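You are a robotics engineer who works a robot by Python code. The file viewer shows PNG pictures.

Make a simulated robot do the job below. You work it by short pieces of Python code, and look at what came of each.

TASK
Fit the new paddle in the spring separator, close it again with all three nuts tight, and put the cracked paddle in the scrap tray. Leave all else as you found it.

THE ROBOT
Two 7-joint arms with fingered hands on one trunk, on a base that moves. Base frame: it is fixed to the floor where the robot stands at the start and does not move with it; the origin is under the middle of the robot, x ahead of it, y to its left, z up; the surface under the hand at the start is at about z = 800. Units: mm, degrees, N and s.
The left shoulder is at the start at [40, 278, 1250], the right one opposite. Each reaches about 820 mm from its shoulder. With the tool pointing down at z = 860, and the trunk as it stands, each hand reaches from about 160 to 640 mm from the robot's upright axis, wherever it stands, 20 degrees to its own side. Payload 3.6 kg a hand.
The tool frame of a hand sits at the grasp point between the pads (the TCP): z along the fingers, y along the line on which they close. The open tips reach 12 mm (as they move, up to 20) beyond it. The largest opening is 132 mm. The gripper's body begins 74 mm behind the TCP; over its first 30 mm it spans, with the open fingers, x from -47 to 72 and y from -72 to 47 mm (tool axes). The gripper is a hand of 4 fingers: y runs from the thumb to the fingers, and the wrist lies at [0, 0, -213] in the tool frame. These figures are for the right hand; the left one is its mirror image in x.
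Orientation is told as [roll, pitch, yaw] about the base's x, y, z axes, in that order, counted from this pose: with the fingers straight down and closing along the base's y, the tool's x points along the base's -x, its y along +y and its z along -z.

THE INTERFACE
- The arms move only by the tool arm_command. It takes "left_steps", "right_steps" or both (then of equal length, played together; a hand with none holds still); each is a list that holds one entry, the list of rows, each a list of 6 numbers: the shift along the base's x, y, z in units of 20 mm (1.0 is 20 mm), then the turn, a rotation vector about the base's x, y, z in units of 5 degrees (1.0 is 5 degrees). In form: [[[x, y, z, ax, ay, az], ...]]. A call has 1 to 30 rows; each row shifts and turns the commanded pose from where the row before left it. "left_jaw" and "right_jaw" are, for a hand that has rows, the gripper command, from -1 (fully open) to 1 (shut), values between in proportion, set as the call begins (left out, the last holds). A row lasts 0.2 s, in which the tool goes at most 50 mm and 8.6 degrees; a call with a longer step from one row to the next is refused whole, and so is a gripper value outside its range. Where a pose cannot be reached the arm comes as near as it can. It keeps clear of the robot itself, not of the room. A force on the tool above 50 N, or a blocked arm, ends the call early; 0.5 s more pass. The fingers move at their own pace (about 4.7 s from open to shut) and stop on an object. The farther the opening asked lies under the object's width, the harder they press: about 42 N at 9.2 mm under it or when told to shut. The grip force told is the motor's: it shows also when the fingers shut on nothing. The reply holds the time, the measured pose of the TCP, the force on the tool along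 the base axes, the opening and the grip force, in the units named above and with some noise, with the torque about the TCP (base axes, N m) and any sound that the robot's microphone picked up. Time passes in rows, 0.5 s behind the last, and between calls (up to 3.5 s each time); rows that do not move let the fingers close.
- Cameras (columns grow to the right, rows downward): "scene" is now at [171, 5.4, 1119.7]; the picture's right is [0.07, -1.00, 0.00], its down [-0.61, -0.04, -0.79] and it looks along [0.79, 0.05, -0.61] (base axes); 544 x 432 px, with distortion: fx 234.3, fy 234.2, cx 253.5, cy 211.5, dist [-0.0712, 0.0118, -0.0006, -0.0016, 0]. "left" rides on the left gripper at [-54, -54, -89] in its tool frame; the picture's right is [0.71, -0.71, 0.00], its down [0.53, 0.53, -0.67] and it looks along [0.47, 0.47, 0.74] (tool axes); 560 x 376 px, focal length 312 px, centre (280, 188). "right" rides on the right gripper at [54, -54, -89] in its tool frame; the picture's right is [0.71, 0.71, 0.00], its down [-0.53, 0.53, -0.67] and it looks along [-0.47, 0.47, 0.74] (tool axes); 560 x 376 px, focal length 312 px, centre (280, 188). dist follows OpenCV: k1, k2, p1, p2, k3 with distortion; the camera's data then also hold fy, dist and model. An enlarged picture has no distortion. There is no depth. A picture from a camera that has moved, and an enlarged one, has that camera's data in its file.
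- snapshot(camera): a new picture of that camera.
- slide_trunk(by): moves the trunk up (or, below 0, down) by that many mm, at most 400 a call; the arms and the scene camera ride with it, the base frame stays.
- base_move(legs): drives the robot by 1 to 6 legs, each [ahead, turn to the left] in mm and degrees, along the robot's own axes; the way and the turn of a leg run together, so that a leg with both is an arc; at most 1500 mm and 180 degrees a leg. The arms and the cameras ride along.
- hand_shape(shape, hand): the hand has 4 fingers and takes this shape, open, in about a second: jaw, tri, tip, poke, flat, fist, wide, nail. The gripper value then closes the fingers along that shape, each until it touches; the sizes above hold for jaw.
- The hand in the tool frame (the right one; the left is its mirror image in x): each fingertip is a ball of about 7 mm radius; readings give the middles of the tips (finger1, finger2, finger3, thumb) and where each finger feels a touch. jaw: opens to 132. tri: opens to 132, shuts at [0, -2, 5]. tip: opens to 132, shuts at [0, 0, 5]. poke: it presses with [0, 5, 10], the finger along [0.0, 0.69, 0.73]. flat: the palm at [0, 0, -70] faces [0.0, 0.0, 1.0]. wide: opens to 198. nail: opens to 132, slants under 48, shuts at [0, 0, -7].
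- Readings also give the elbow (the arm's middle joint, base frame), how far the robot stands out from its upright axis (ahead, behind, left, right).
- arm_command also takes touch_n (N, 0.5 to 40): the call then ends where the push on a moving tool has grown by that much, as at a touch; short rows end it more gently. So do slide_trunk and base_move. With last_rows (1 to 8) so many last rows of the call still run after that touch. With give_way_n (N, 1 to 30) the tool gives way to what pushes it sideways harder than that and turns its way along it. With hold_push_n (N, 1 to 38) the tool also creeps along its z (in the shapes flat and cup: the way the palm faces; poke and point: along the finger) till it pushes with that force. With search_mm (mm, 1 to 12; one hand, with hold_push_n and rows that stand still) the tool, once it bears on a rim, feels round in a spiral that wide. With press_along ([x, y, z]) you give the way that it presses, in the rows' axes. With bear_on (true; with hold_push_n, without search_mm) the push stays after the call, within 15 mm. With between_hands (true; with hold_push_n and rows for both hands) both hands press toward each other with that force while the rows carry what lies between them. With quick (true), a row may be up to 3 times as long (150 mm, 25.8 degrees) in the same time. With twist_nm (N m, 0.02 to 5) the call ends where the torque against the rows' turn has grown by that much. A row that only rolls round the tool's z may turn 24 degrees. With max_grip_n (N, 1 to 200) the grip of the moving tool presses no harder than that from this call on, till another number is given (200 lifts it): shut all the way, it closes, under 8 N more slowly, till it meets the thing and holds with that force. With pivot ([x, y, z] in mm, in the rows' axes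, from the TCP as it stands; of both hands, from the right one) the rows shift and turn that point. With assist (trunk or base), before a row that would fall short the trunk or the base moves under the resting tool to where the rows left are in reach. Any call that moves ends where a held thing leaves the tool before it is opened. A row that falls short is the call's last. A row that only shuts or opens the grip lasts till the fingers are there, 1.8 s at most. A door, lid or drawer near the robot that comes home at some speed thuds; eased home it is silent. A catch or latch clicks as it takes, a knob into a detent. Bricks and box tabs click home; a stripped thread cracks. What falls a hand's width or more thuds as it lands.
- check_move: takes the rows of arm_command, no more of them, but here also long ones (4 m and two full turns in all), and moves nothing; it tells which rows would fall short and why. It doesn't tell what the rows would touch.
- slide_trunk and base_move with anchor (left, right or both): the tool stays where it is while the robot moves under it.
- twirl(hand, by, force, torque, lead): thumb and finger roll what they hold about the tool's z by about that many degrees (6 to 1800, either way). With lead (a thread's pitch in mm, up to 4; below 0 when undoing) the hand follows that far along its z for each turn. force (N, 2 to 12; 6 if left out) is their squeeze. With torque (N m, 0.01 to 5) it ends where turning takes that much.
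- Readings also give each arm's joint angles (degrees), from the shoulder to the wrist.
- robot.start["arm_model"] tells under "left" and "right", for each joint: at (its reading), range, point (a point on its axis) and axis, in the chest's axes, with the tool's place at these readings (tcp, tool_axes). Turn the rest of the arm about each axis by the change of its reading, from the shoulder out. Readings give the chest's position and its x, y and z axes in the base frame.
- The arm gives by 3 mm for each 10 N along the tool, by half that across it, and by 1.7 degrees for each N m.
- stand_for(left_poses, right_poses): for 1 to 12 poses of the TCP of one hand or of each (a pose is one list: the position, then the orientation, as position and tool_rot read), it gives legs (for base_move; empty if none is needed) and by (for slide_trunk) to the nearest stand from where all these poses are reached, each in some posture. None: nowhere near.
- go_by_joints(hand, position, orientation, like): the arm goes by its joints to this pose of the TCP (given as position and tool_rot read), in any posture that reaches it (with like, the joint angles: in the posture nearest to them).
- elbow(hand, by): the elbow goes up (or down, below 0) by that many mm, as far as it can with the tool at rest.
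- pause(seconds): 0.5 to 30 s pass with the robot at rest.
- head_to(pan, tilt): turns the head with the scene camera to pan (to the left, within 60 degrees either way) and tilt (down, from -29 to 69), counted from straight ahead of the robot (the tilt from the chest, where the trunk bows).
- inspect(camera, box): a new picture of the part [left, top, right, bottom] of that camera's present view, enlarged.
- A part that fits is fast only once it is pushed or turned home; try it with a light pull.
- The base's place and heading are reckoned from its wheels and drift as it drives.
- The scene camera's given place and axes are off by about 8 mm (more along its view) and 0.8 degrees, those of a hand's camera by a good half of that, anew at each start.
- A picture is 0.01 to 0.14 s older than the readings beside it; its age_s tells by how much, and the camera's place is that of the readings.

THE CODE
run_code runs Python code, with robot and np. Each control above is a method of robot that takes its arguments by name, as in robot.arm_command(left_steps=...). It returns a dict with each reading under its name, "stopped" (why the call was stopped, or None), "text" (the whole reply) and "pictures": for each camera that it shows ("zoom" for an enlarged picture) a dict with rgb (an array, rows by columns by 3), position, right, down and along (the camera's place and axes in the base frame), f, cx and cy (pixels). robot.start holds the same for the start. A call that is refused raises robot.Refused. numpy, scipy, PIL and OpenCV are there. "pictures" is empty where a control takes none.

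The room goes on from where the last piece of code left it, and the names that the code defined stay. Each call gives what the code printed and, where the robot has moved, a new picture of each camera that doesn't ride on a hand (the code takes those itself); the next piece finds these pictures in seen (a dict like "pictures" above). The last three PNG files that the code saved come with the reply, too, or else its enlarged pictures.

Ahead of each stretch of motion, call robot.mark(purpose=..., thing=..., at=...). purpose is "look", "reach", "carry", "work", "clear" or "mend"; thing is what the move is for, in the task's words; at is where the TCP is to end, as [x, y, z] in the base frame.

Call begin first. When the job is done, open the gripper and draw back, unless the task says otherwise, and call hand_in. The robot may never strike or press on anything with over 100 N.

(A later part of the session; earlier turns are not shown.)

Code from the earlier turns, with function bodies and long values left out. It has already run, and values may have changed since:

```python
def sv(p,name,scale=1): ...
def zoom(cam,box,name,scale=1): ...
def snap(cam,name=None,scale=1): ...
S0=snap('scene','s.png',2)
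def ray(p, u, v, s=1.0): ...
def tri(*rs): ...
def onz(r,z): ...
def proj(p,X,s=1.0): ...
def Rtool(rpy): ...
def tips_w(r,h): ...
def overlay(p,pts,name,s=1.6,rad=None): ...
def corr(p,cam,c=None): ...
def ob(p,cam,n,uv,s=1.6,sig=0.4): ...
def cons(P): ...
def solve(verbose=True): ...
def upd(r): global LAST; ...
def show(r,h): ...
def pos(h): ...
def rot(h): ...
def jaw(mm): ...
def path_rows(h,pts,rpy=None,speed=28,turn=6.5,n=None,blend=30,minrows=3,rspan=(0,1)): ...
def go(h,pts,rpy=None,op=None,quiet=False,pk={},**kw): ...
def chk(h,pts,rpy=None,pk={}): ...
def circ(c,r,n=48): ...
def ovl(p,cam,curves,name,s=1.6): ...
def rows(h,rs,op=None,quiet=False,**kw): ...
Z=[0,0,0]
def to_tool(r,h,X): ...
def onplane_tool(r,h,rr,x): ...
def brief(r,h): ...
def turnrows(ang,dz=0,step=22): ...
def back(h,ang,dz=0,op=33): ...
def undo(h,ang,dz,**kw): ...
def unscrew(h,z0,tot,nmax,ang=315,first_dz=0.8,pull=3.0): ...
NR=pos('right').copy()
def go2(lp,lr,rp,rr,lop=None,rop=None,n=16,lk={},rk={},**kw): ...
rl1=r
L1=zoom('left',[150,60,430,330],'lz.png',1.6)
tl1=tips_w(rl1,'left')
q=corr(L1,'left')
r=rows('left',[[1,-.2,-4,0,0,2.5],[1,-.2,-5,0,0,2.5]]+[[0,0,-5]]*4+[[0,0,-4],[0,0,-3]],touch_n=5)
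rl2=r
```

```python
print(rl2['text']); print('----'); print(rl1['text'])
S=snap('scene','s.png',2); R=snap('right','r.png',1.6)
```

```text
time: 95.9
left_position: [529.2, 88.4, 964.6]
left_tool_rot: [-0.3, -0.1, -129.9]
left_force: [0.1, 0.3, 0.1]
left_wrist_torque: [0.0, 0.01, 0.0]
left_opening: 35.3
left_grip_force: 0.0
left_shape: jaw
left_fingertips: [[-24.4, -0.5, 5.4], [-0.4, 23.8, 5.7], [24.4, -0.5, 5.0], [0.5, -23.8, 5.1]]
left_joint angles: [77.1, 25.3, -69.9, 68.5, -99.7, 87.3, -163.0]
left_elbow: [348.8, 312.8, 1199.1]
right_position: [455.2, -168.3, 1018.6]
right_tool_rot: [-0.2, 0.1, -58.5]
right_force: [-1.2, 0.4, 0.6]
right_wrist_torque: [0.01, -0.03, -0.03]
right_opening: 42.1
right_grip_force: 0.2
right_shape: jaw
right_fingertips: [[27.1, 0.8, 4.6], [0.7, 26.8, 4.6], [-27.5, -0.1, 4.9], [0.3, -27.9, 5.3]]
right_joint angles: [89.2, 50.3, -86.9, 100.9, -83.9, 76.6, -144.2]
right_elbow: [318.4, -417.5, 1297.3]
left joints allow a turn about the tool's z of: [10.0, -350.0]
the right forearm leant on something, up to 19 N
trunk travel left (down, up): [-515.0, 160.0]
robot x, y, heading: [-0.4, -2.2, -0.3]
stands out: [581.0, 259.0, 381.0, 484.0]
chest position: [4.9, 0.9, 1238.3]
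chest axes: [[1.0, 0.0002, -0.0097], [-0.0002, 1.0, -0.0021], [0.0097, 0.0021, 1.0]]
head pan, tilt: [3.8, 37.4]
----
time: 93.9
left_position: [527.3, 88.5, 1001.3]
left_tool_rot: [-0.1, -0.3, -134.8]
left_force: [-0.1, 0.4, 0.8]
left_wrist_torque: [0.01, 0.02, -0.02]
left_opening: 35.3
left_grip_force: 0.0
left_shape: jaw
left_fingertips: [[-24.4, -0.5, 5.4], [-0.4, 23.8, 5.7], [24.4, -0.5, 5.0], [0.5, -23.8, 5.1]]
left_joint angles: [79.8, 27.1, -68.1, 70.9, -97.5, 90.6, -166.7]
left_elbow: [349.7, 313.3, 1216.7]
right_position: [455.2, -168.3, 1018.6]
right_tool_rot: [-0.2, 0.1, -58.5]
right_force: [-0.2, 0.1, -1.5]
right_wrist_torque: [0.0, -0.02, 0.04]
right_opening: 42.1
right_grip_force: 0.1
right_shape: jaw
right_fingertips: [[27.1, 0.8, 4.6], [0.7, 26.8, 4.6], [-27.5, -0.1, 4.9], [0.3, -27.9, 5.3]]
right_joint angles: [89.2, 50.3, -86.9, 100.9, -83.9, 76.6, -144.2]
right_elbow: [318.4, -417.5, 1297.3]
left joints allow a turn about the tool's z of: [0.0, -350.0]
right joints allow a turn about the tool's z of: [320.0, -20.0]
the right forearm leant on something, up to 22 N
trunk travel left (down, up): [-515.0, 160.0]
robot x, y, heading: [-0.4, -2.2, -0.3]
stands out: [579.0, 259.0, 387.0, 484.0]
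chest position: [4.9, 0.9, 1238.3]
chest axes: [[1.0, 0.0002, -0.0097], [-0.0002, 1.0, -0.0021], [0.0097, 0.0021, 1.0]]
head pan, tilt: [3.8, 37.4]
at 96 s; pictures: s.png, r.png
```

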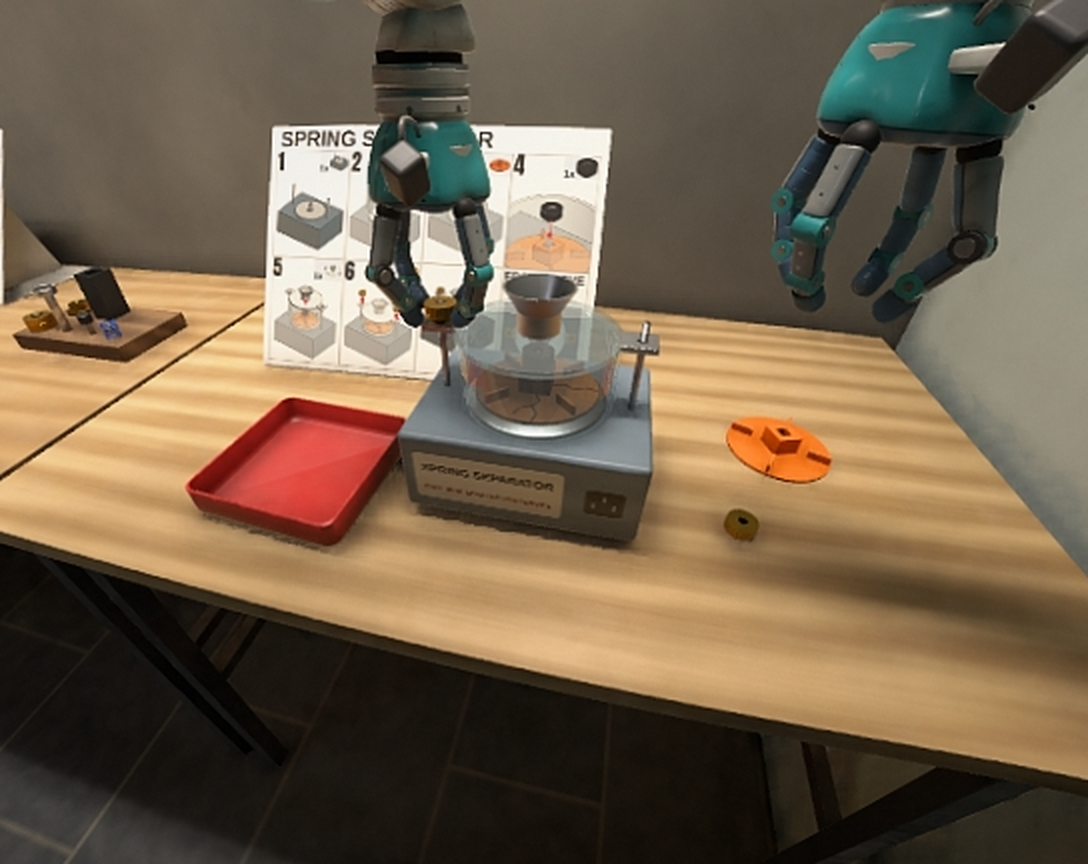

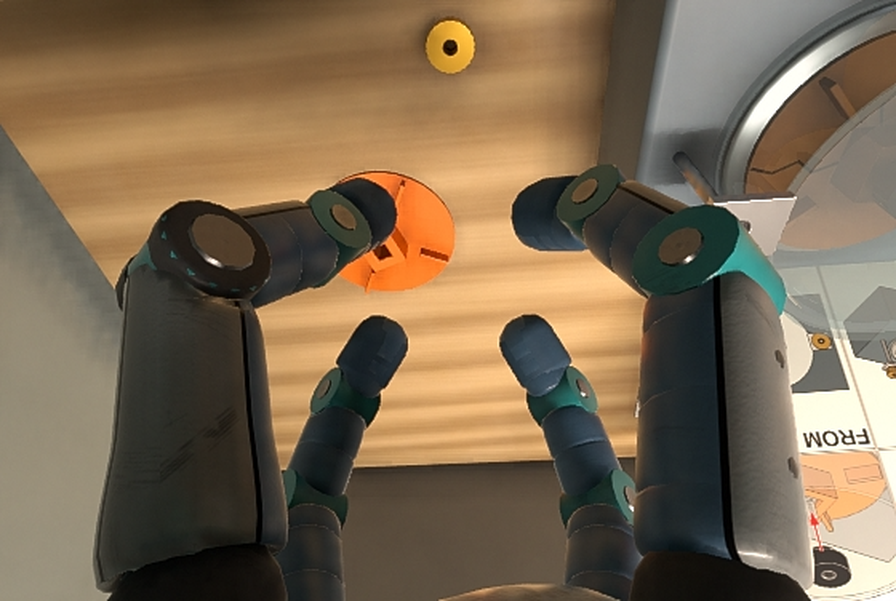

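```python
def extras(r):
    known=set(robot.start.keys())
    return {k:r[k] for k in r if k not in known and not k.startswith(('left_','right_')) and 'allow' not in k and not k.startswith('stopped')}
def brief(r,h):
    print('t',r['time'],(r['stopped'] or '')[:90],'p',r[h+'_position'],'rot',r[h+'_tool_rot'],'F',r.get(h+'_mean force',r[h+'_force']),'T',r[h+'_wrist_torque'],'op',r[h+'_opening'],'g',r[h+'_grip_force'],'j7',r[h+'_joint angles'][6],'ey',r[h+'_elbow'][1],extras(r))
robot.mark(purpose='mend',thing='right elbow off the wall',at=[515,-145,1015])
r=go('right',[[515,-145,1015]],quiet=True,pk=dict(n=5)); brief(r,'right'); brief(r,'left'); print(r['stands out'],r['chest position'])
L2=zoom('left',[190,100,370,270],'lz.png',1.6); rl2=r
Rq=snap('right','r.png',1.6); rq=r
Sc=corr(S0,'scene')
for n,uv,z in [('tray fl',(187,487),826),('tray fr',(331,528),826),('tray bl',(287,398),826),('gap1',(0,474),802),('gap2',(262,303),802),('edge1',(0,530),802),('edge2',(270,598),802),('card l',(264,366),802)]:
    print(n,onz(ray(Sc,*uv,2),z))
```

```text
t 97.4  p [515.9, -146.7, 1016.0] rot [-0.2, 0.1, -58.6] F [0.3, 0.3, -0.3] T [-0.02, 0.01, -0.02] op 42.1 g 0.1 j7 -153.6 ey -373.4 {'the right forearm leant on something, up to 18 N': ''}
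t 97.4  p [528.7, 87.6, 965.7] rot [-0.3, 0.0, -129.9] F [-0.4, 0.2, 1.0] T [0.02, 0.02, -0.05] op 35.3 g 0.1 j7 -163.0 ey 312.8 {'the right forearm leant on something, up to 18 N': ''}
[580.0, 259.0, 379.0, 443.0] [3.2, -0.9, 1237.5]
tray fl [441.9 308.4 826. ]
tray fr [409.4 163.3 826. ]
tray bl [582.7 281.  826. ]
gap1 [462.1 546.2 802. ]
gap2 [893.  481.5 802. ]
edge1 [395.8 475.4 802. ]
edge2 [359.  197.7 802. ]
card l [687.7 370.5 802. ]
at 97 s; pictures: scene, lz.png, r.png
```

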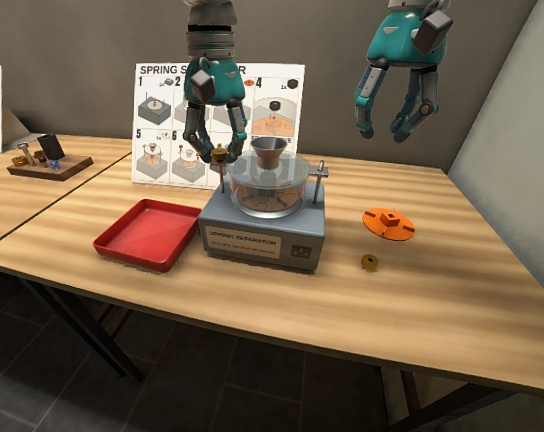

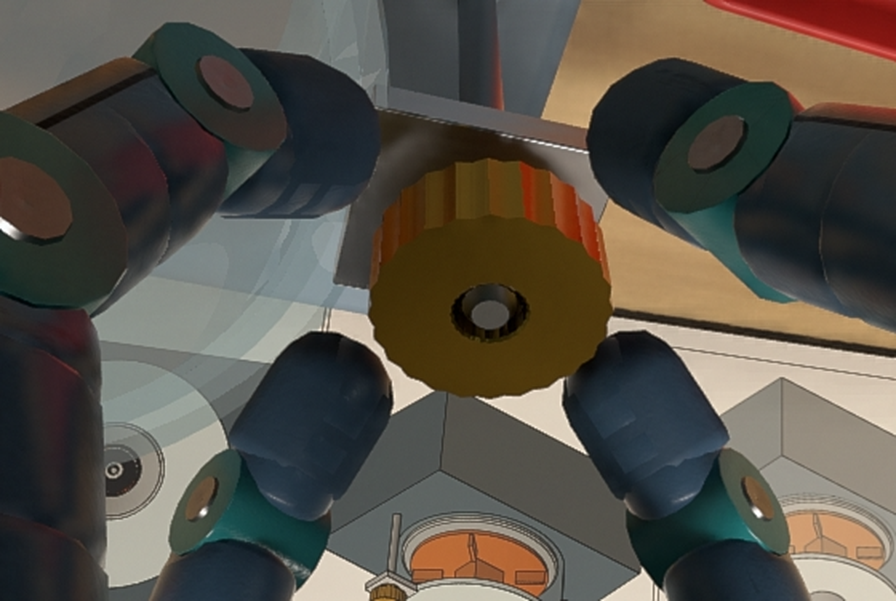

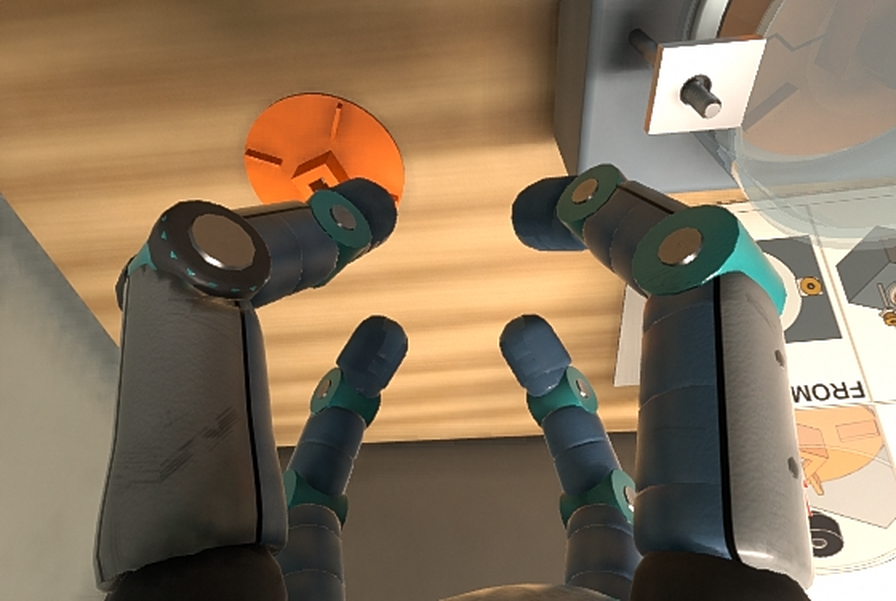

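```python
robot.mark(purpose='work',thing='left brass nut',at=[530,89,970])
r=rows('left',[[1,1.1,0],Z,Z,Z],op=0,max_grip_n=20)
for i in range(4):
    r=rows('left',[[0,0,0,0,0,4]],twist_nm=.8,quiet=True); brief(r,'left')
L3=zoom('left',[190,100,370,270],'lz.png',1.6); rl3=r
```

```text
t 99.2 stopped: None
   left_position [530.8, 89.3, 966.3]
   left_tool_rot [-0.3, -0.1, -129.9]
   left_force [-1.6, -1.9, -0.4]
   left_mean force [-0.48, -0.04, 0.02]
   left_wrist_torque [-0.03, -0.01, 0.01]
   left_opening 23.0
   left_grip_force 20.1
   left_fingertips [[-16.6, -0.7, 4.0], [-0.2, 17.3, 4.9], [16.0, 0.0, 3.9], [0.0, -15.0, 4.1]]
   left_touch [[-13.3, -0.2, 4.1], [-0.3, 12.7, 4.6], [13.4, 0.4, 4.1], [-0.9, -13.5, 4.2]]
   left_joint angles [77.1, 25.4, -69.9, 68.2, -99.6, 87.3, -163.4]
   left_elbow [348.2, 314.8, 1197.2]
  * left joints allow a turn about the tool's z of [0.0, -350.0]
t 99.8  p [530.7, 89.3, 966.2] rot [-0.1, 0.0, -125.9] F [-2.0, -1.6, -0.6] T [-0.04, 0.02, -0.06] op 23.0 g 19.9 j7 -159.2 ey 315.2 {}
t 100.4  p [530.8, 89.3, 966.3] rot [-0.2, -0.2, -122.3] F [-2.6, -1.8, -0.3] T [-0.04, 0.03, -0.04] op 23.0 g 19.9 j7 -155.9 ey 312.4 {}
t 100.8  p [530.7, 89.3, 966.3] rot [-0.2, -0.2, -118.2] F [-1.8, -2.2, -0.9] T [-0.01, 0.03, -0.03] op 23.0 g 19.9 j7 -151.6 ey 312.5 {}
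t 101.4  p [530.7, 89.3, 966.3] rot [-0.3, -0.3, -113.9] F [-3.1, -1.8, 1.2] T [0.02, 0.03, -0.03] op 23.0 g 20.4 j7 -147.7 ey 311.6 {}
at 102 s; pictures: scene, lz.png
```

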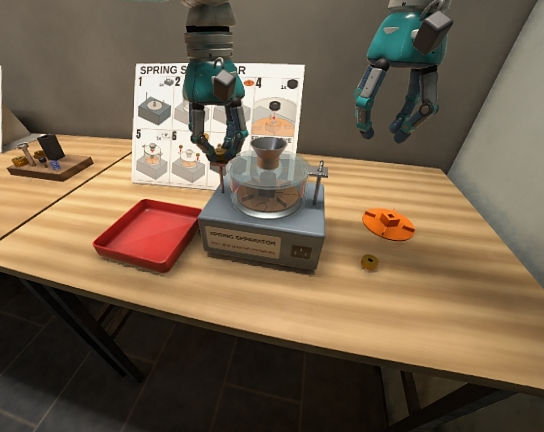

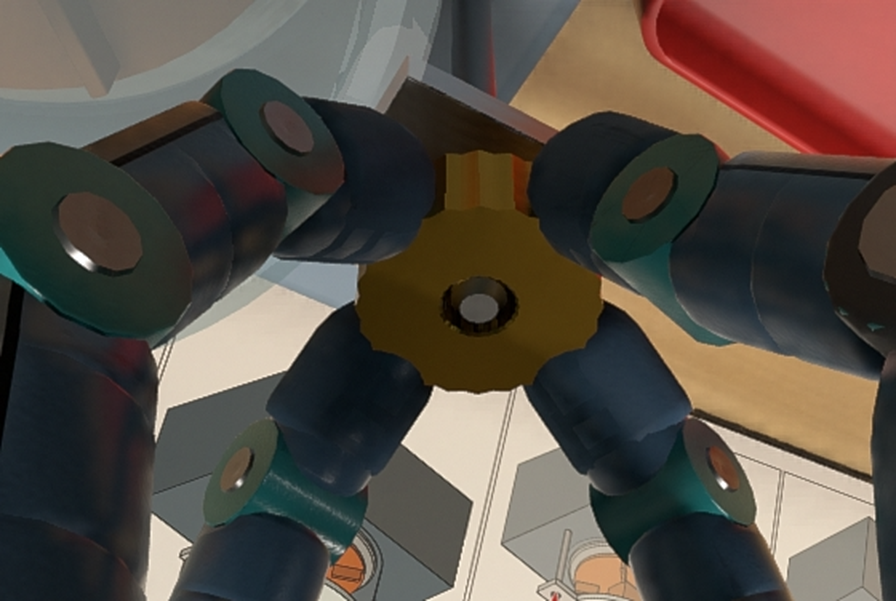

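```python
rs=turnrows(300,0.8)
for x in rs[:5]: x[0]=-.1;x[1]=-.1
r=rows('left',rs,twist_nm=.5,quiet=True); brief(r,'left'); totL=316
for i in range(4):
    if r['stopped'] or extras(r): break
    r=back('left',-315,0.2)
    if r['stopped'] or extras(r): break
    r=undo('left',315,1.0 if i<3 else 3.0); totL+=315
print(totL)
L4=zoom('left',[190,100,370,270],'lz.png',1.6)
S13=zoom('scene',[175,110,265,182],'s.png',1.6)
```

```text
t 105.0  p [530.6, 89.1, 965.6] rot [-0.2, -0.1, -173.8] F [-0.8, -0.8, 0.1] T [-0.01, 0.02, -0.02] op 23.0 g 20.2 j7 145.0 ey 282.6 {}
t 109.9  p [530.2, 88.0, 967.5] rot [-0.1, -0.1, -129.1] F [-0.1, -0.2, 0.7] T [-0.02, 0.0, -0.03] op 33.5 g 0.0 j7 -162.4 ey 315.9 {}
t 115.1  p [529.3, 88.0, 967.6] rot [0.3, -0.3, -173.8] F [0.62, -3.13, -1.81] T [-0.01, 0.01, -0.01] op 24.7 g 20.1 j7 145.1 ey 287.9 {}
t 120.4  p [529.6, 89.7, 967.6] rot [-0.3, -0.2, -128.7] F [-0.9, -0.1, 0.6] T [-0.02, -0.01, 0.01] op 33.1 g 0.1 j7 -162.2 ey 314.7 {}
t 126.1  p [531.3, 87.8, 968.4] rot [0.0, -0.3, -174.0] F [-0.13, -0.16, 0.07] T [0.04, -0.01, 0.0] op 22.5 g 19.9 j7 145.5 ey 287.8 {}
t 131.4  p [530.9, 88.1, 968.5] rot [-0.1, -0.1, -128.8] F [-0.9, 0.2, -0.1] T [0.02, -0.03, -0.04] op 33.1 g 0.0 j7 -162.1 ey 310.4 {}
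t 137.2  p [532.0, 89.3, 968.8] rot [0.1, -0.3, -174.0] F [-0.19, 0.01, -0.42] T [-0.01, 0.0, -0.05] op 20.7 g 15.0 j7 145.4 ey 287.7 {}
t 142.6  p [530.5, 89.8, 969.7] rot [0.0, -0.1, -128.7] F [0.0, 0.2, -0.3] T [0.01, 0.01, -0.01] op 32.1 g 0.0 j7 -161.9 ey 315.0 {}
t 147.6  p [531.8, 88.0, 973.4] rot [0.1, -0.4, -173.7] F [0.05, -0.72, 0.11] T [0.03, 0.0, -0.04] op 22.2 g 19.8 j7 146.3 ey 289.3 {}
1576
at 148 s; pictures: scene, lz.png, s.png
```

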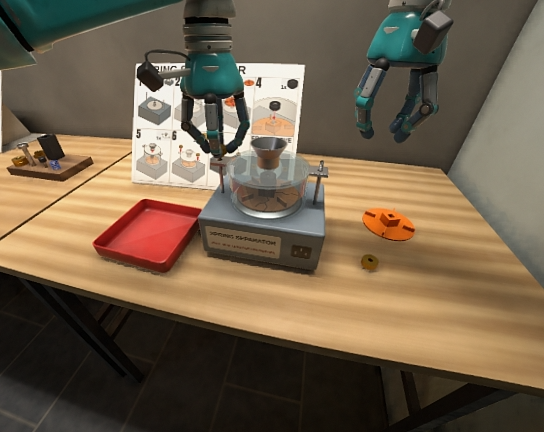

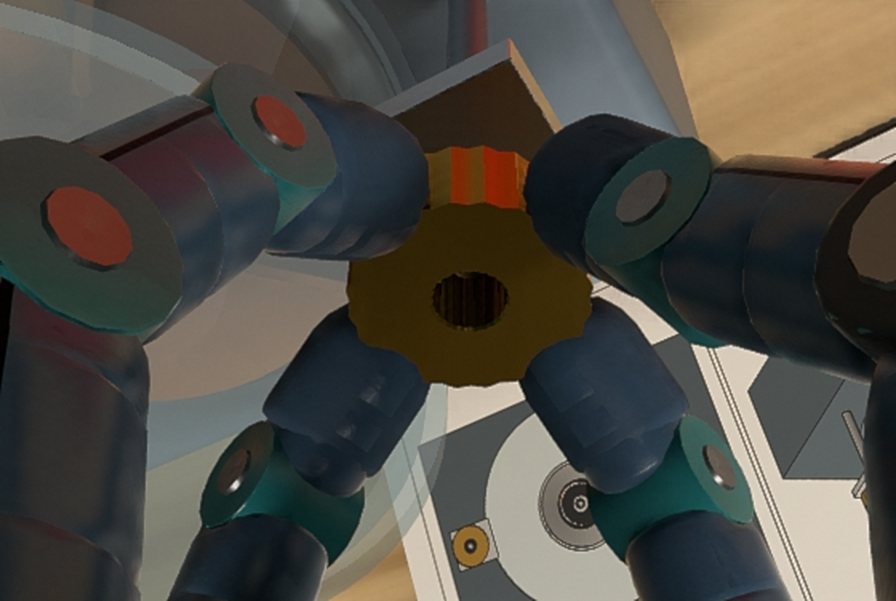

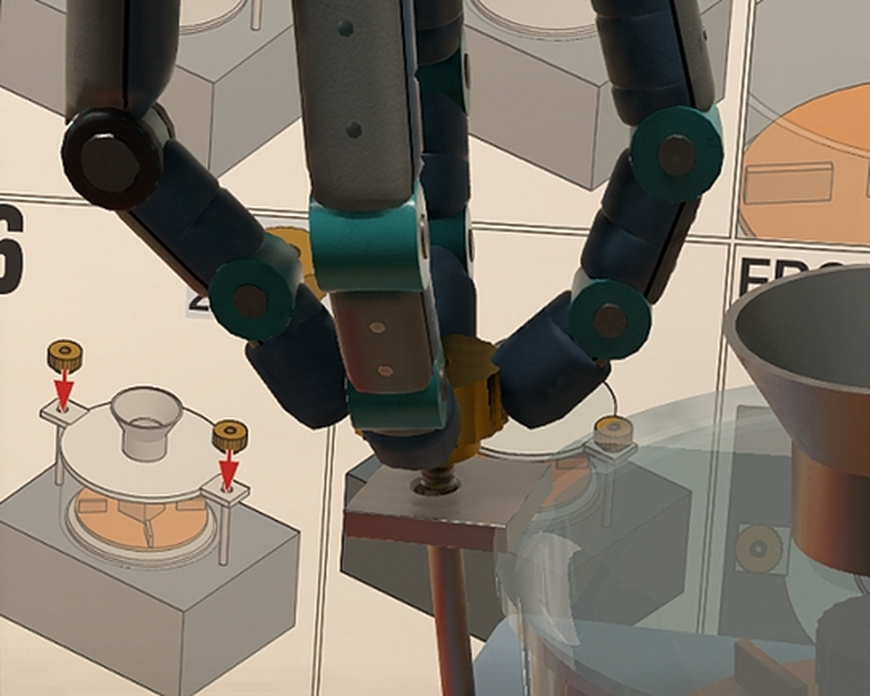

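```python
robot.mark(purpose='carry',thing='left brass nut',at=[390,85,817])
r=rows('left',[[0,0,1.5]]+[[0,0,4]]*4,touch_n=4,quiet=True); brief(r,'left')
if not r['stopped']:
    Lp=zoom('left',[190,40,370,230],'lz.png',1.6); SpL=zoom('scene',[175,110,265,182],'s0.png',1.6); rLp=r
    pts=[[526,92,1002],[390,90,995],[390,85,835]]
    chk('left',pts,[0,0,135],pk=dict(blend=45))
```

```text
t 149.1  p [530.6, 89.3, 988.9] rot [0.2, -0.4, -174.0] F [0.1, 0.5, -0.4] T [-0.02, -0.02, 0.0] op 22.0 g 19.4 j7 146.9 ey 292.3 {}
every row is in reach
left fingertips at the last pose, as now bent (base frame): [[377.0, 97.0, 833.0], [377.0, 72.0, 832.0], [401.0, 73.0, 833.0], [401.0, 96.0, 832.0]]
at 149 s; pictures: scene, lz.png, s0.png
```

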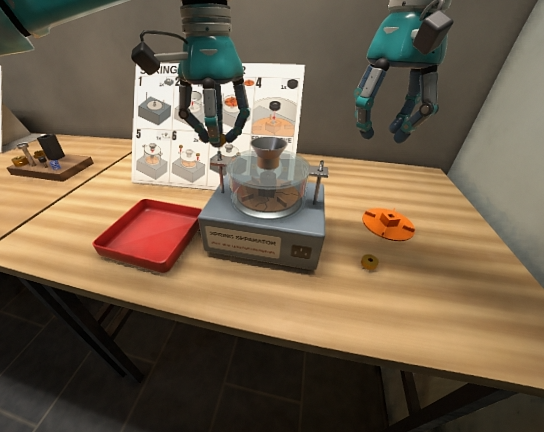

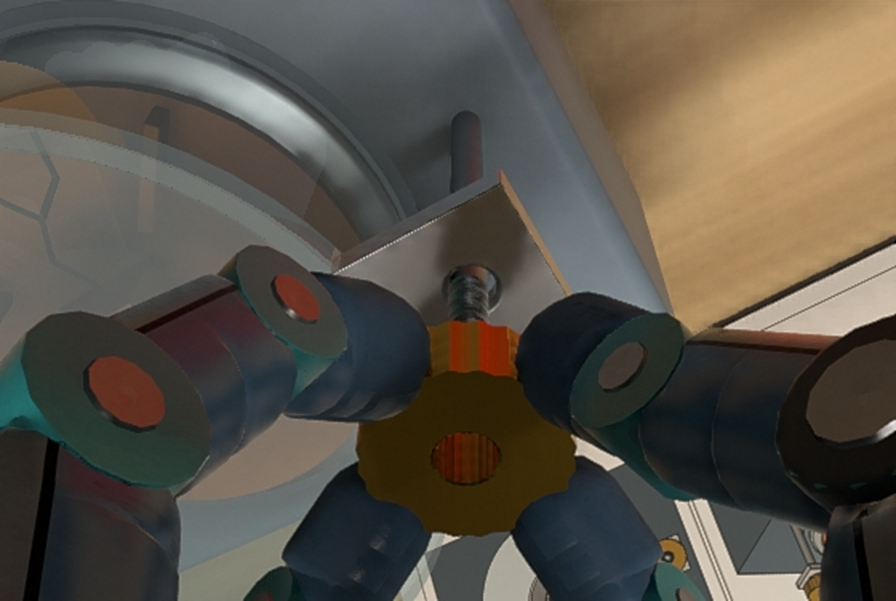

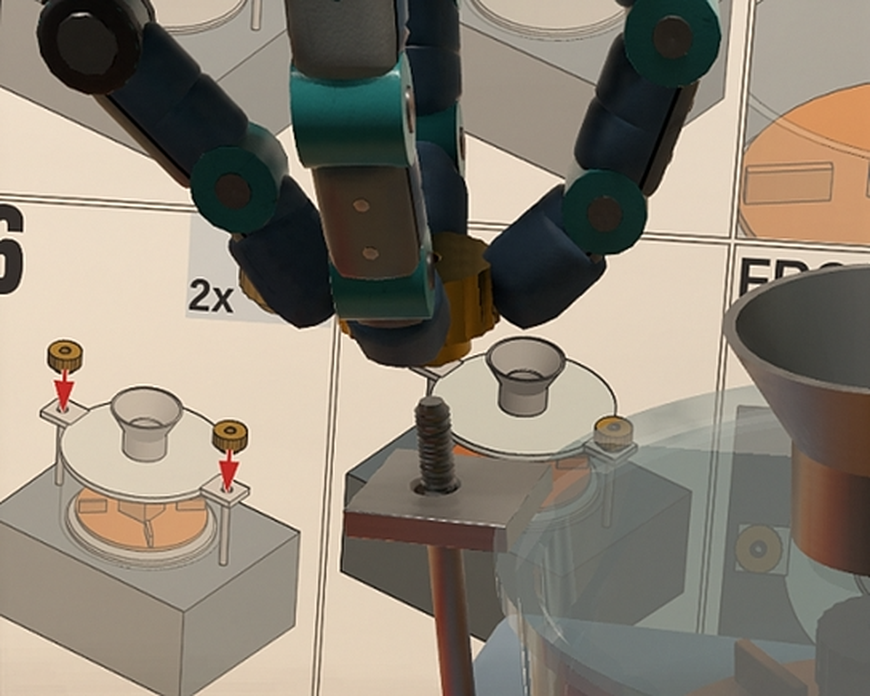

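```python
r=go('left',[[526,92,1002],[390,90,995],[390,85,830]],[0,0,135],pk=dict(blend=45,rspan=(0.05,.7)),quiet=True); brief(r,'left'); print(r['left_elbow'])
if not r['stopped'] and not extras(r):
    r=rows('left',[[0,0,-3]]*2+[[0,0,-1.5]]*10,touch_n=2.5,quiet=True); brief(r,'left')
L5=snap('left','l.png',1.6)
```

```text
t 153.0  p [389.7, 83.6, 831.4] rot [-0.3, 0.3, 135.0] F [0.2, -0.5, -0.8] T [0.02, 0.01, 0.0] op 22.7 g 20.0 j7 122.2 ey 357.1 {}
[295.1, 357.1, 1088.1]
t 155.7 stopped in row 11 (left hand): the force on the tool changed by as much as was asked; the  p [388.8, 84.7, 815.2] rot [-0.3, 0.3, 135.0] F [0.4, -0.1, -0.1] T [0.03, 0.0, 0.0] op 22.9 g 20.0 j7 121.4 ey 353.3 {}
at 156 s; pictures: scene, l.png
```

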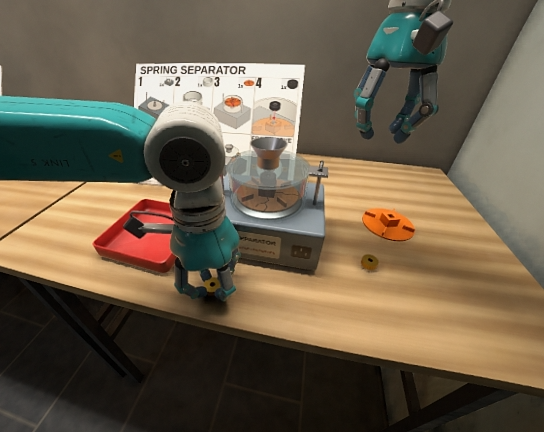

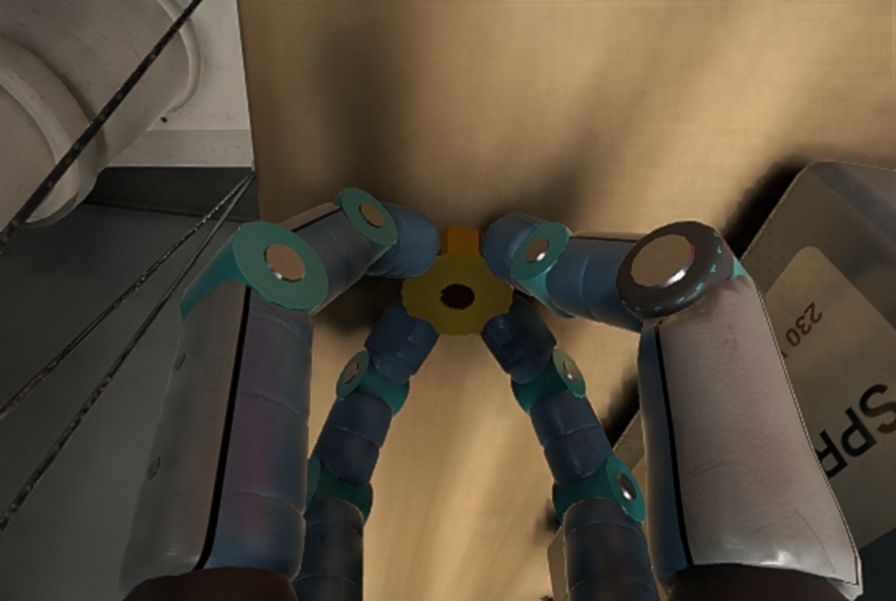

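```python
robot.mark(purpose='clear',thing='left brass nut',at=[389,85,900])
r=rows('left',[[0,0,-.5],Z,Z],op=40,quiet=True); brief(r,'left')
NL=pos('left').copy(); L6=zoom('left',[190,100,370,270],'lz0.png',1.6); rl6=r
robot.mark(purpose='reach',thing='lid',at=[518,9.5,963])
r=go('left',[[NL[0],NL[1],1030],[518.5,9.5,1035],[518.5,9.5,1008]],[0,0,66.5],op=68,pk=dict(blend=70,rspan=(.3,.95),n=20),quiet=True); brief(r,'left'); rl7=r
L7=snap('left','l.png',1.6)
S14=zoom('scene',[205,90,340,198],'s.png',1.6)
```

```text
t 157.3  p [390.5, 84.3, 815.7] rot [-0.3, 0.3, 135.0] F [-0.12, -0.39, -0.14] T [-0.01, -0.02, -0.03] op 40.5 g 0.0 j7 121.2 ey 355.8 {}
t 161.8  p [518.2, 10.7, 1007.7] rot [0.1, 0.2, 66.6] F [0.5, 0.1, 0.5] T [-0.01, 0.01, 0.0] op 67.1 g 0.1 j7 37.3 ey 248.4 {}
at 162 s; pictures: scene, lz0.png, l.png, s.png
```

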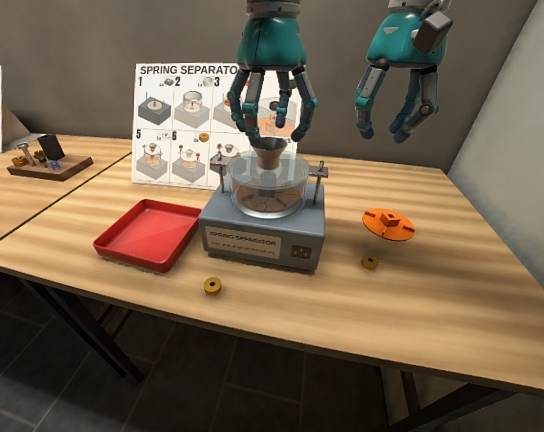

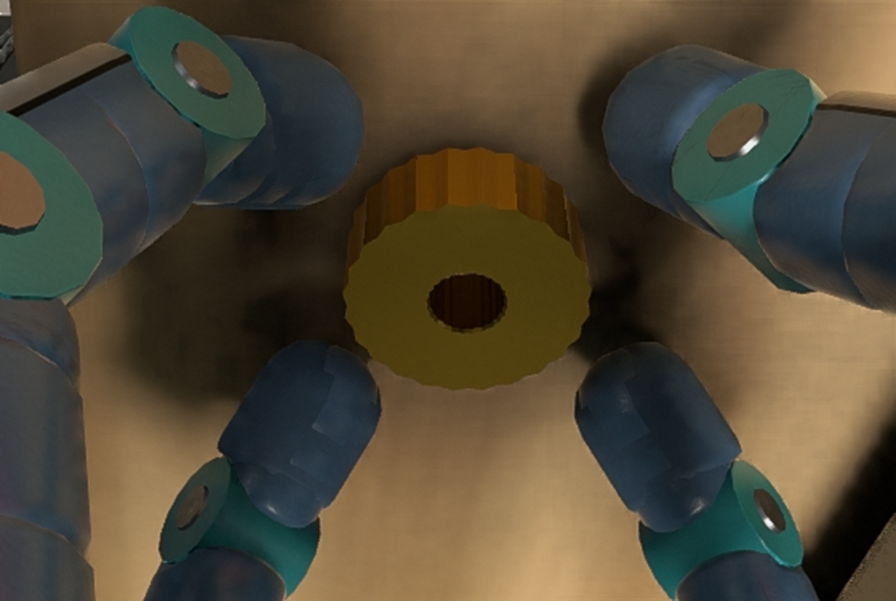

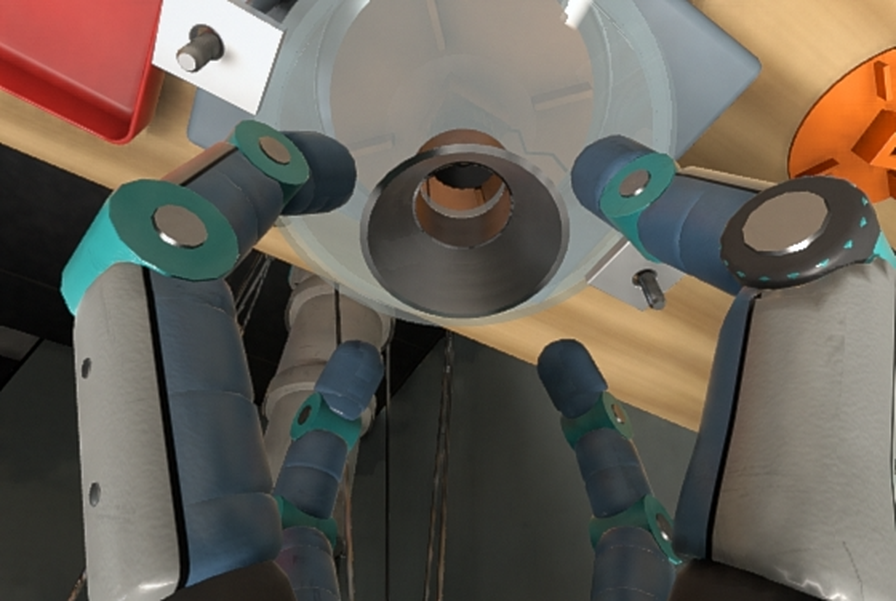

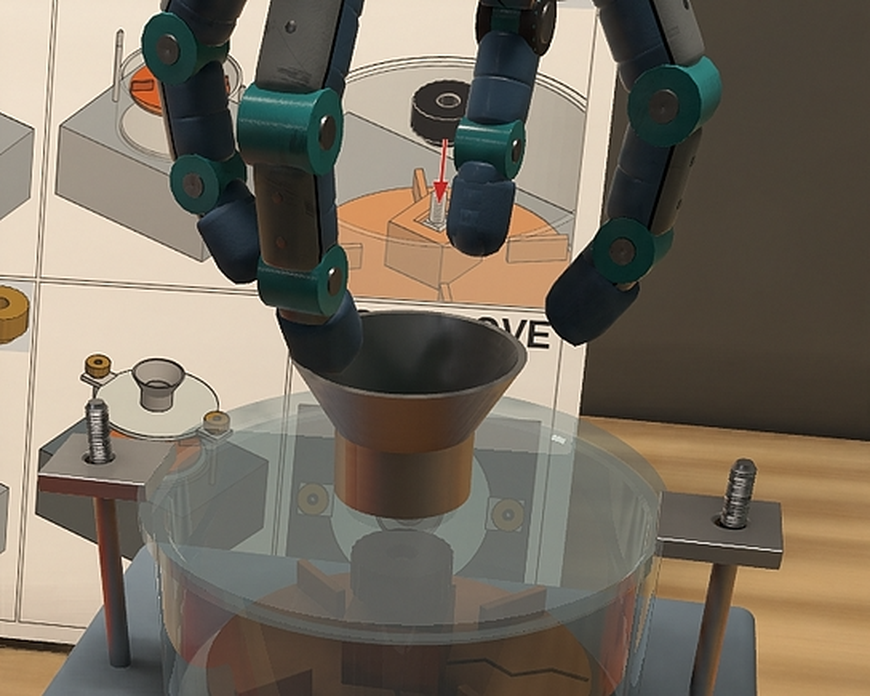

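```python
ob(L7,'left','nutL',(187,61),sig=.7); ob(L7,'left','nutR',(659,305),sig=.7)
ob(L3,'left','nutL',(479,306),sig=.7); ob(L2,'left','nutL',(490,313),sig=.7)
solve()
q=corr(L7,'left')
fc=(onz(ray(q,465,144,1.6),983.5)+onz(ray(q,465,317,1.6),983.5))/2
print('funnel',fc,pos('left'))
d=fc-pos('left')
if np.linalg.norm(d[:2])<4:
    r=rows('left',[[d[0]/2,d[1]/2,-4.5]]*2+[[0,0,-5]]*6+[[0,0,-4]],touch_n=4,quiet=True); brief(r,'left')
L8=snap('left','l.png',1.6); rl8=r
S15=zoom('scene',[205,110,340,218],'s.png',1.6)
```

```text
scene [-0.5, 0.74, 14.61, 0.24, -0.53, -0.33] +- [2.2 1.6 0.9 0.3 0.3 0.2]
right [-1.72, -3.52, -2.95, 0.18, -0.31, -0.21] +- [0.5 0.5 0.9 0.1 0.1 0.2]
left [-1.95, -2.46, 0.69, 0.48, -0.21, -0.09] +- [0.9 1.1 1.2 0.4 0.3 0.3]
nutR [506.  -70.2 964.1] +- [0.4 0.4 0.5]
nutL [529.6  87.8 964.2] +- [0.4 0.4 0.5]
funnel [517.5   8.6 983.6] +- [0.6 0.5 0.6]
black [517.9   8.8 929.6] +- [0.4 0.4 0.7]
postRb [506.  -70.2 885.9] +- [0.5 0.4 0.8]
postLb [529.6  87.8 885.9] +- [0.5 0.5 0.8]
ct [432.7 -73.6 882.4] +- [1.6 1.2 2.4]
cb [432.3 -73.9 806.7] +- [1.9 1.4 3.6]
tab [491.4 -79.6 949.3] +- [0.5 0.4 0.6]
big: [(7, 'scene', 'black', [0.3, 1.0]), (11, 'right', 'postLb', [-0.5, 2.2]), (18, 'scene', 'x', [3.5, 0.2]), (19, 'scene', 'x', [3.2, 0.1]), (23, 'right', 'x', [-0.8, 2.4]), (25, 'right', 'x', [3.0, -1.5]), (26, 'right', 'x', [3.8, 1.2]), (27, 'right', 'nutR', [-0.3, -0.9]), (29, 'right', 'tab', [-0.1, -0.9]), (36, 'scene', 'x', [-1.1, 3.5]), (39, 'right', 'nutR', [0.1, 0.4]), (40, 'right', 'tab', [0.1, 0.7]), (45, 'right', 'x', [1.2, 2.0]), (49, 'left', 'x', [-0.2, 1.9]), (55, 'left', 'nutL', [-1.1, -0.5])]
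funnel [517.7   8.5 983.5] [ 518.2   10.7 1007.7]
t 164.1  p [518.4, 7.3, 963.8] rot [0.1, 0.2, 66.8] F [0.6, 0.1, 1.1] T [0.0, -0.02, -0.03] op 67.1 g 0.1 j7 36.3 ey 241.1 {}
at 164 s; pictures: scene, l.png, s.png
```

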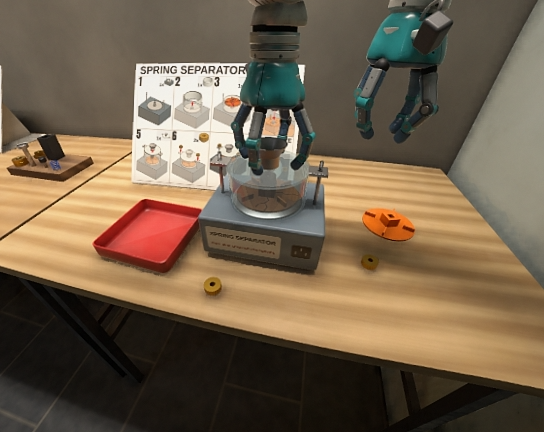

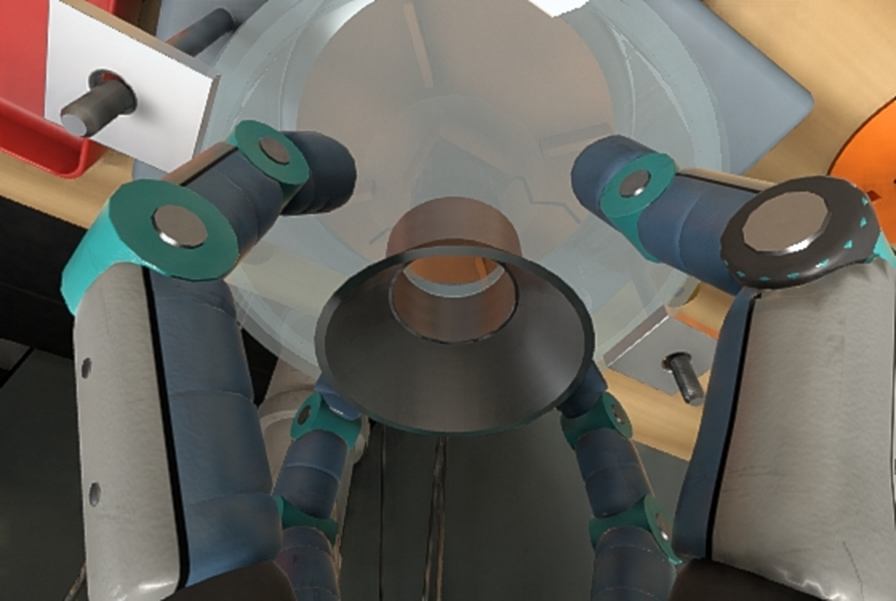

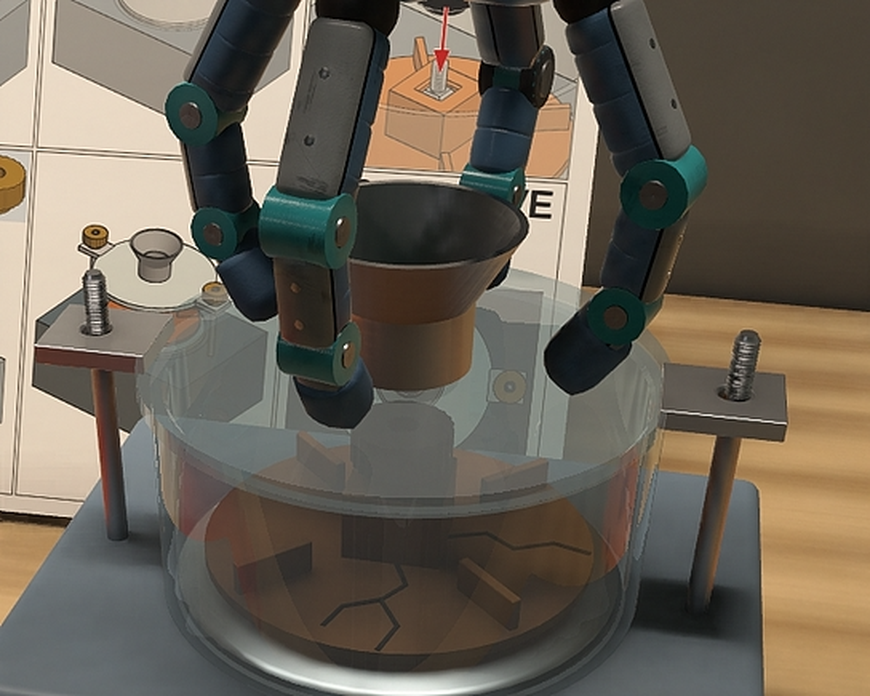

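```python
r=rows('left',[[-.5,1.5,0]]+[Z]*7,op=0,max_grip_n=20)
LIDP=pos('left').copy(); L9=snap('left','l0.png',1.6); rl9=r
robot.mark(purpose='carry',thing='lid',at=[512,412,821])
if 26<r['left_opening']<40:
    r=rows('left',[[0,0,1.5],[0,0,3]]+[[0,0,4]]*6,touch_n=8,quiet=True); brief(r,'left')
L10=snap('left','l.png',1.6); rl10=r
S16=zoom('scene',[205,110,340,218],'s.png',1.6)
```

```text
t 166.1 stopped: None
   left_position [517.4, 8.8, 962.9]
   left_tool_rot [0.1, 0.3, 66.8]
   left_force [1.0, -1.9, -0.3]
   left_mean force [-0.15, -0.46, 0.21]
   left_wrist_torque [0.0, 0.04, 0.02]
   left_opening 30.7
   left_grip_force 14.0
   left_fingertips [[-22.9, 0.6, 4.7], [-0.1, 21.1, 4.5], [19.7, -0.2, 4.8], [-0.2, -20.7, 5.0]]
   left_touch [[-19.6, -0.1, 5.6], [-0.9, 17.3, 4.9], [15.6, 0.3, 5.2], [-0.8, -17.7, 5.1]]
   left_joint angles [79.9, 13.0, -68.9, 58.9, -101.8, 87.9, 36.3]
   left_elbow [347.3, 243.6, 1194.7]
  * left joints allow a turn about the tool's z of [210.0, -140.0]
t 168.3  p [517.1, 8.5, 992.6] rot [0.1, 0.2, 66.8] F [0.6, -0.2, -1.5] T [0.04, 0.01, 0.02] op 31.3 g 20.1 j7 37.3 ey 243.6 {}
at 168 s; pictures: scene, l0.png, l.png, s.png
```

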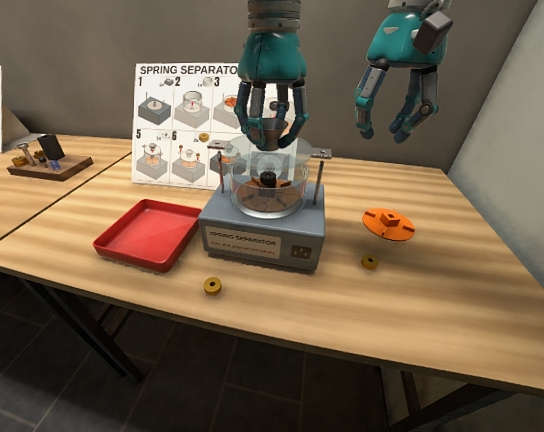

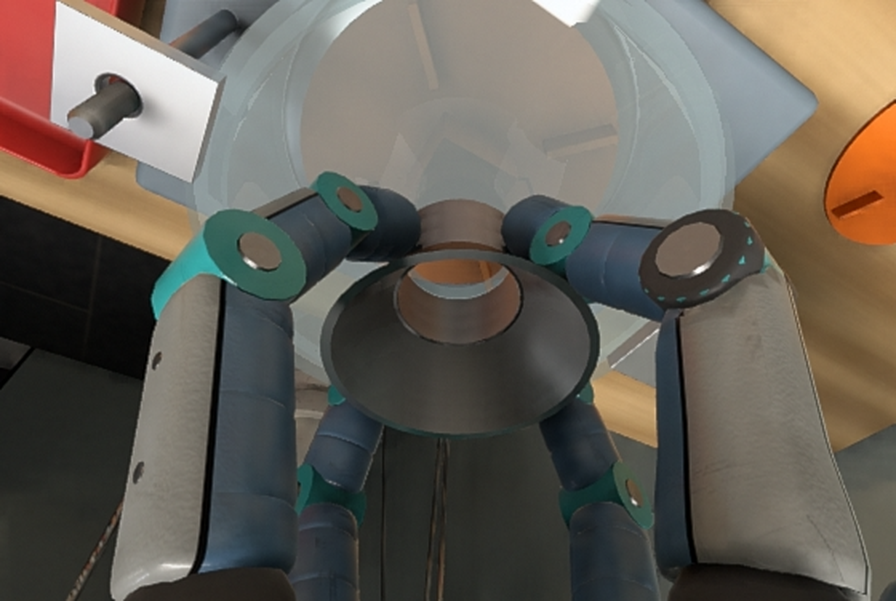

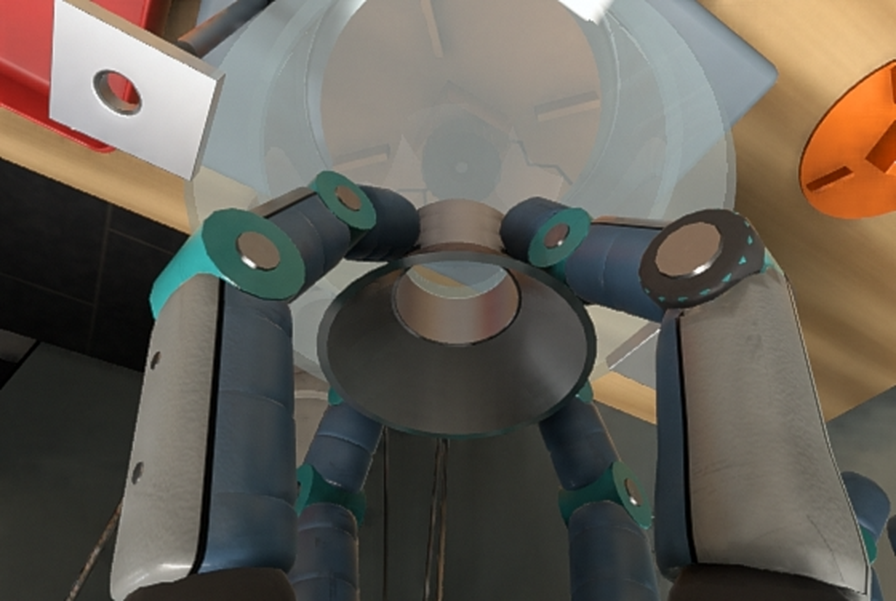

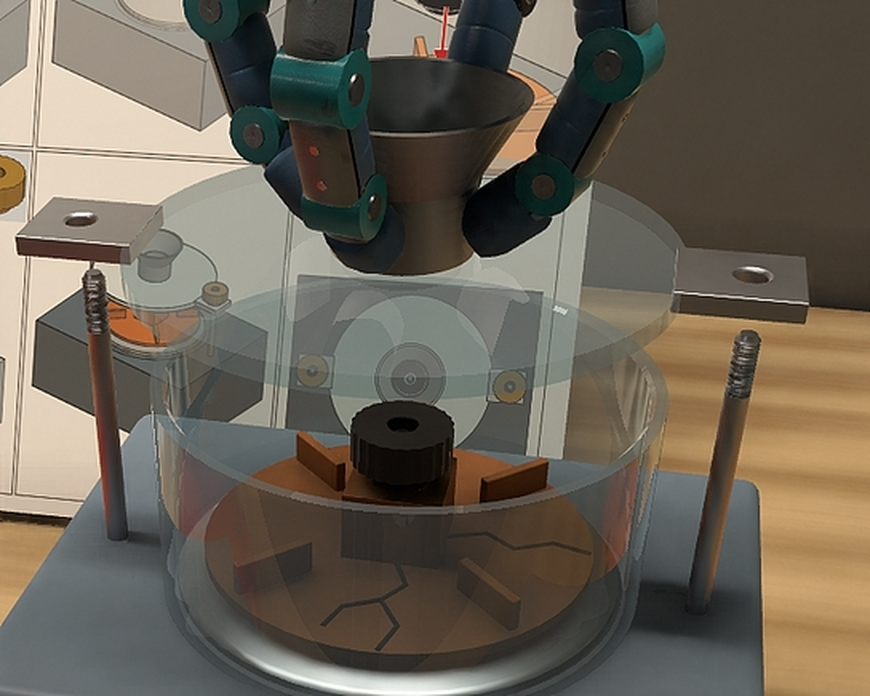

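```python
def addturn(rs,ang,flat=True):
    n=len(rs); w=np.ones(n); w[0]=w[-1]=.5; w/=w.sum()
    rs=[list(x) for x in rs]
    for x,k in zip(rs,w): x[5]+=ang*k/5
    return rs
lr=path_rows('left',[[517,20,1008],[512,412,1000],[512,412,832]],[0,0,66.8],n=28,blend=70)
rr=addturn(path_rows('right',[[517.5,9,1010]],None,n=28),-205)
print(robot.check_move(left_steps=[lr],right_steps=[rr])['text'])
r=upd(robot.arm_command(left_steps=[lr],right_steps=[rr],right_jaw=jaw(35))); brief(r,'left'); brief(r,'right')
if not r['stopped'] and not extras(r):
    r=rows('left',[[0,0,-3]]*2+[[0,0,-1.5]]*10,touch_n=3,quiet=True); brief(r,'left')
L11=snap('left','l.png',1.6)
R13=zoom('right',[150,0,430,240],'rz.png',1.6); r13=r
S17=zoom('scene',[225,150,315,222],'s.png',1.6)
```

```text
every row is in reach
left fingertips at the last pose, as now bent (base frame): [[521.0, 434.0, 828.0], [493.0, 421.0, 828.0], [505.0, 395.0, 828.0], [532.0, 404.0, 828.0]]
right fingertips at the last pose, as now bent (base frame): [[522.0, -18.0, 1006.0], [492.0, 6.0, 1006.0], [516.0, 37.0, 1006.0], [547.0, 12.0, 1006.0]]
t 174.4  p [511.8, 413.2, 832.3] rot [-0.1, -0.4, 66.6] F [0.4, 0.1, -1.6] T [0.02, -0.02, 0.01] op 30.9 g 19.9 j7 -0.9 ey 487.6 {}
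t 174.4  p [518.4, 9.5, 1010.6] rot [0.1, 0.1, 96.2] F [0.4, -0.1, -0.2] T [-0.03, 0.0, -0.01] op 35.1 g 0.0 j7 51.8 ey -208.8 {}
t 176.8 stopped in row 9 (left hand): the force on the tool changed by as much as was asked; the c p [512.8, 412.0, 820.9] rot [0.1, -0.3, 66.6] F [0.4, 0.0, 0.0] T [-0.03, 0.06, 0.01] op 30.8 g 20.1 j7 -1.8 ey 484.1 {}
at 177 s; pictures: scene, l.png, rz.png, s.png
```

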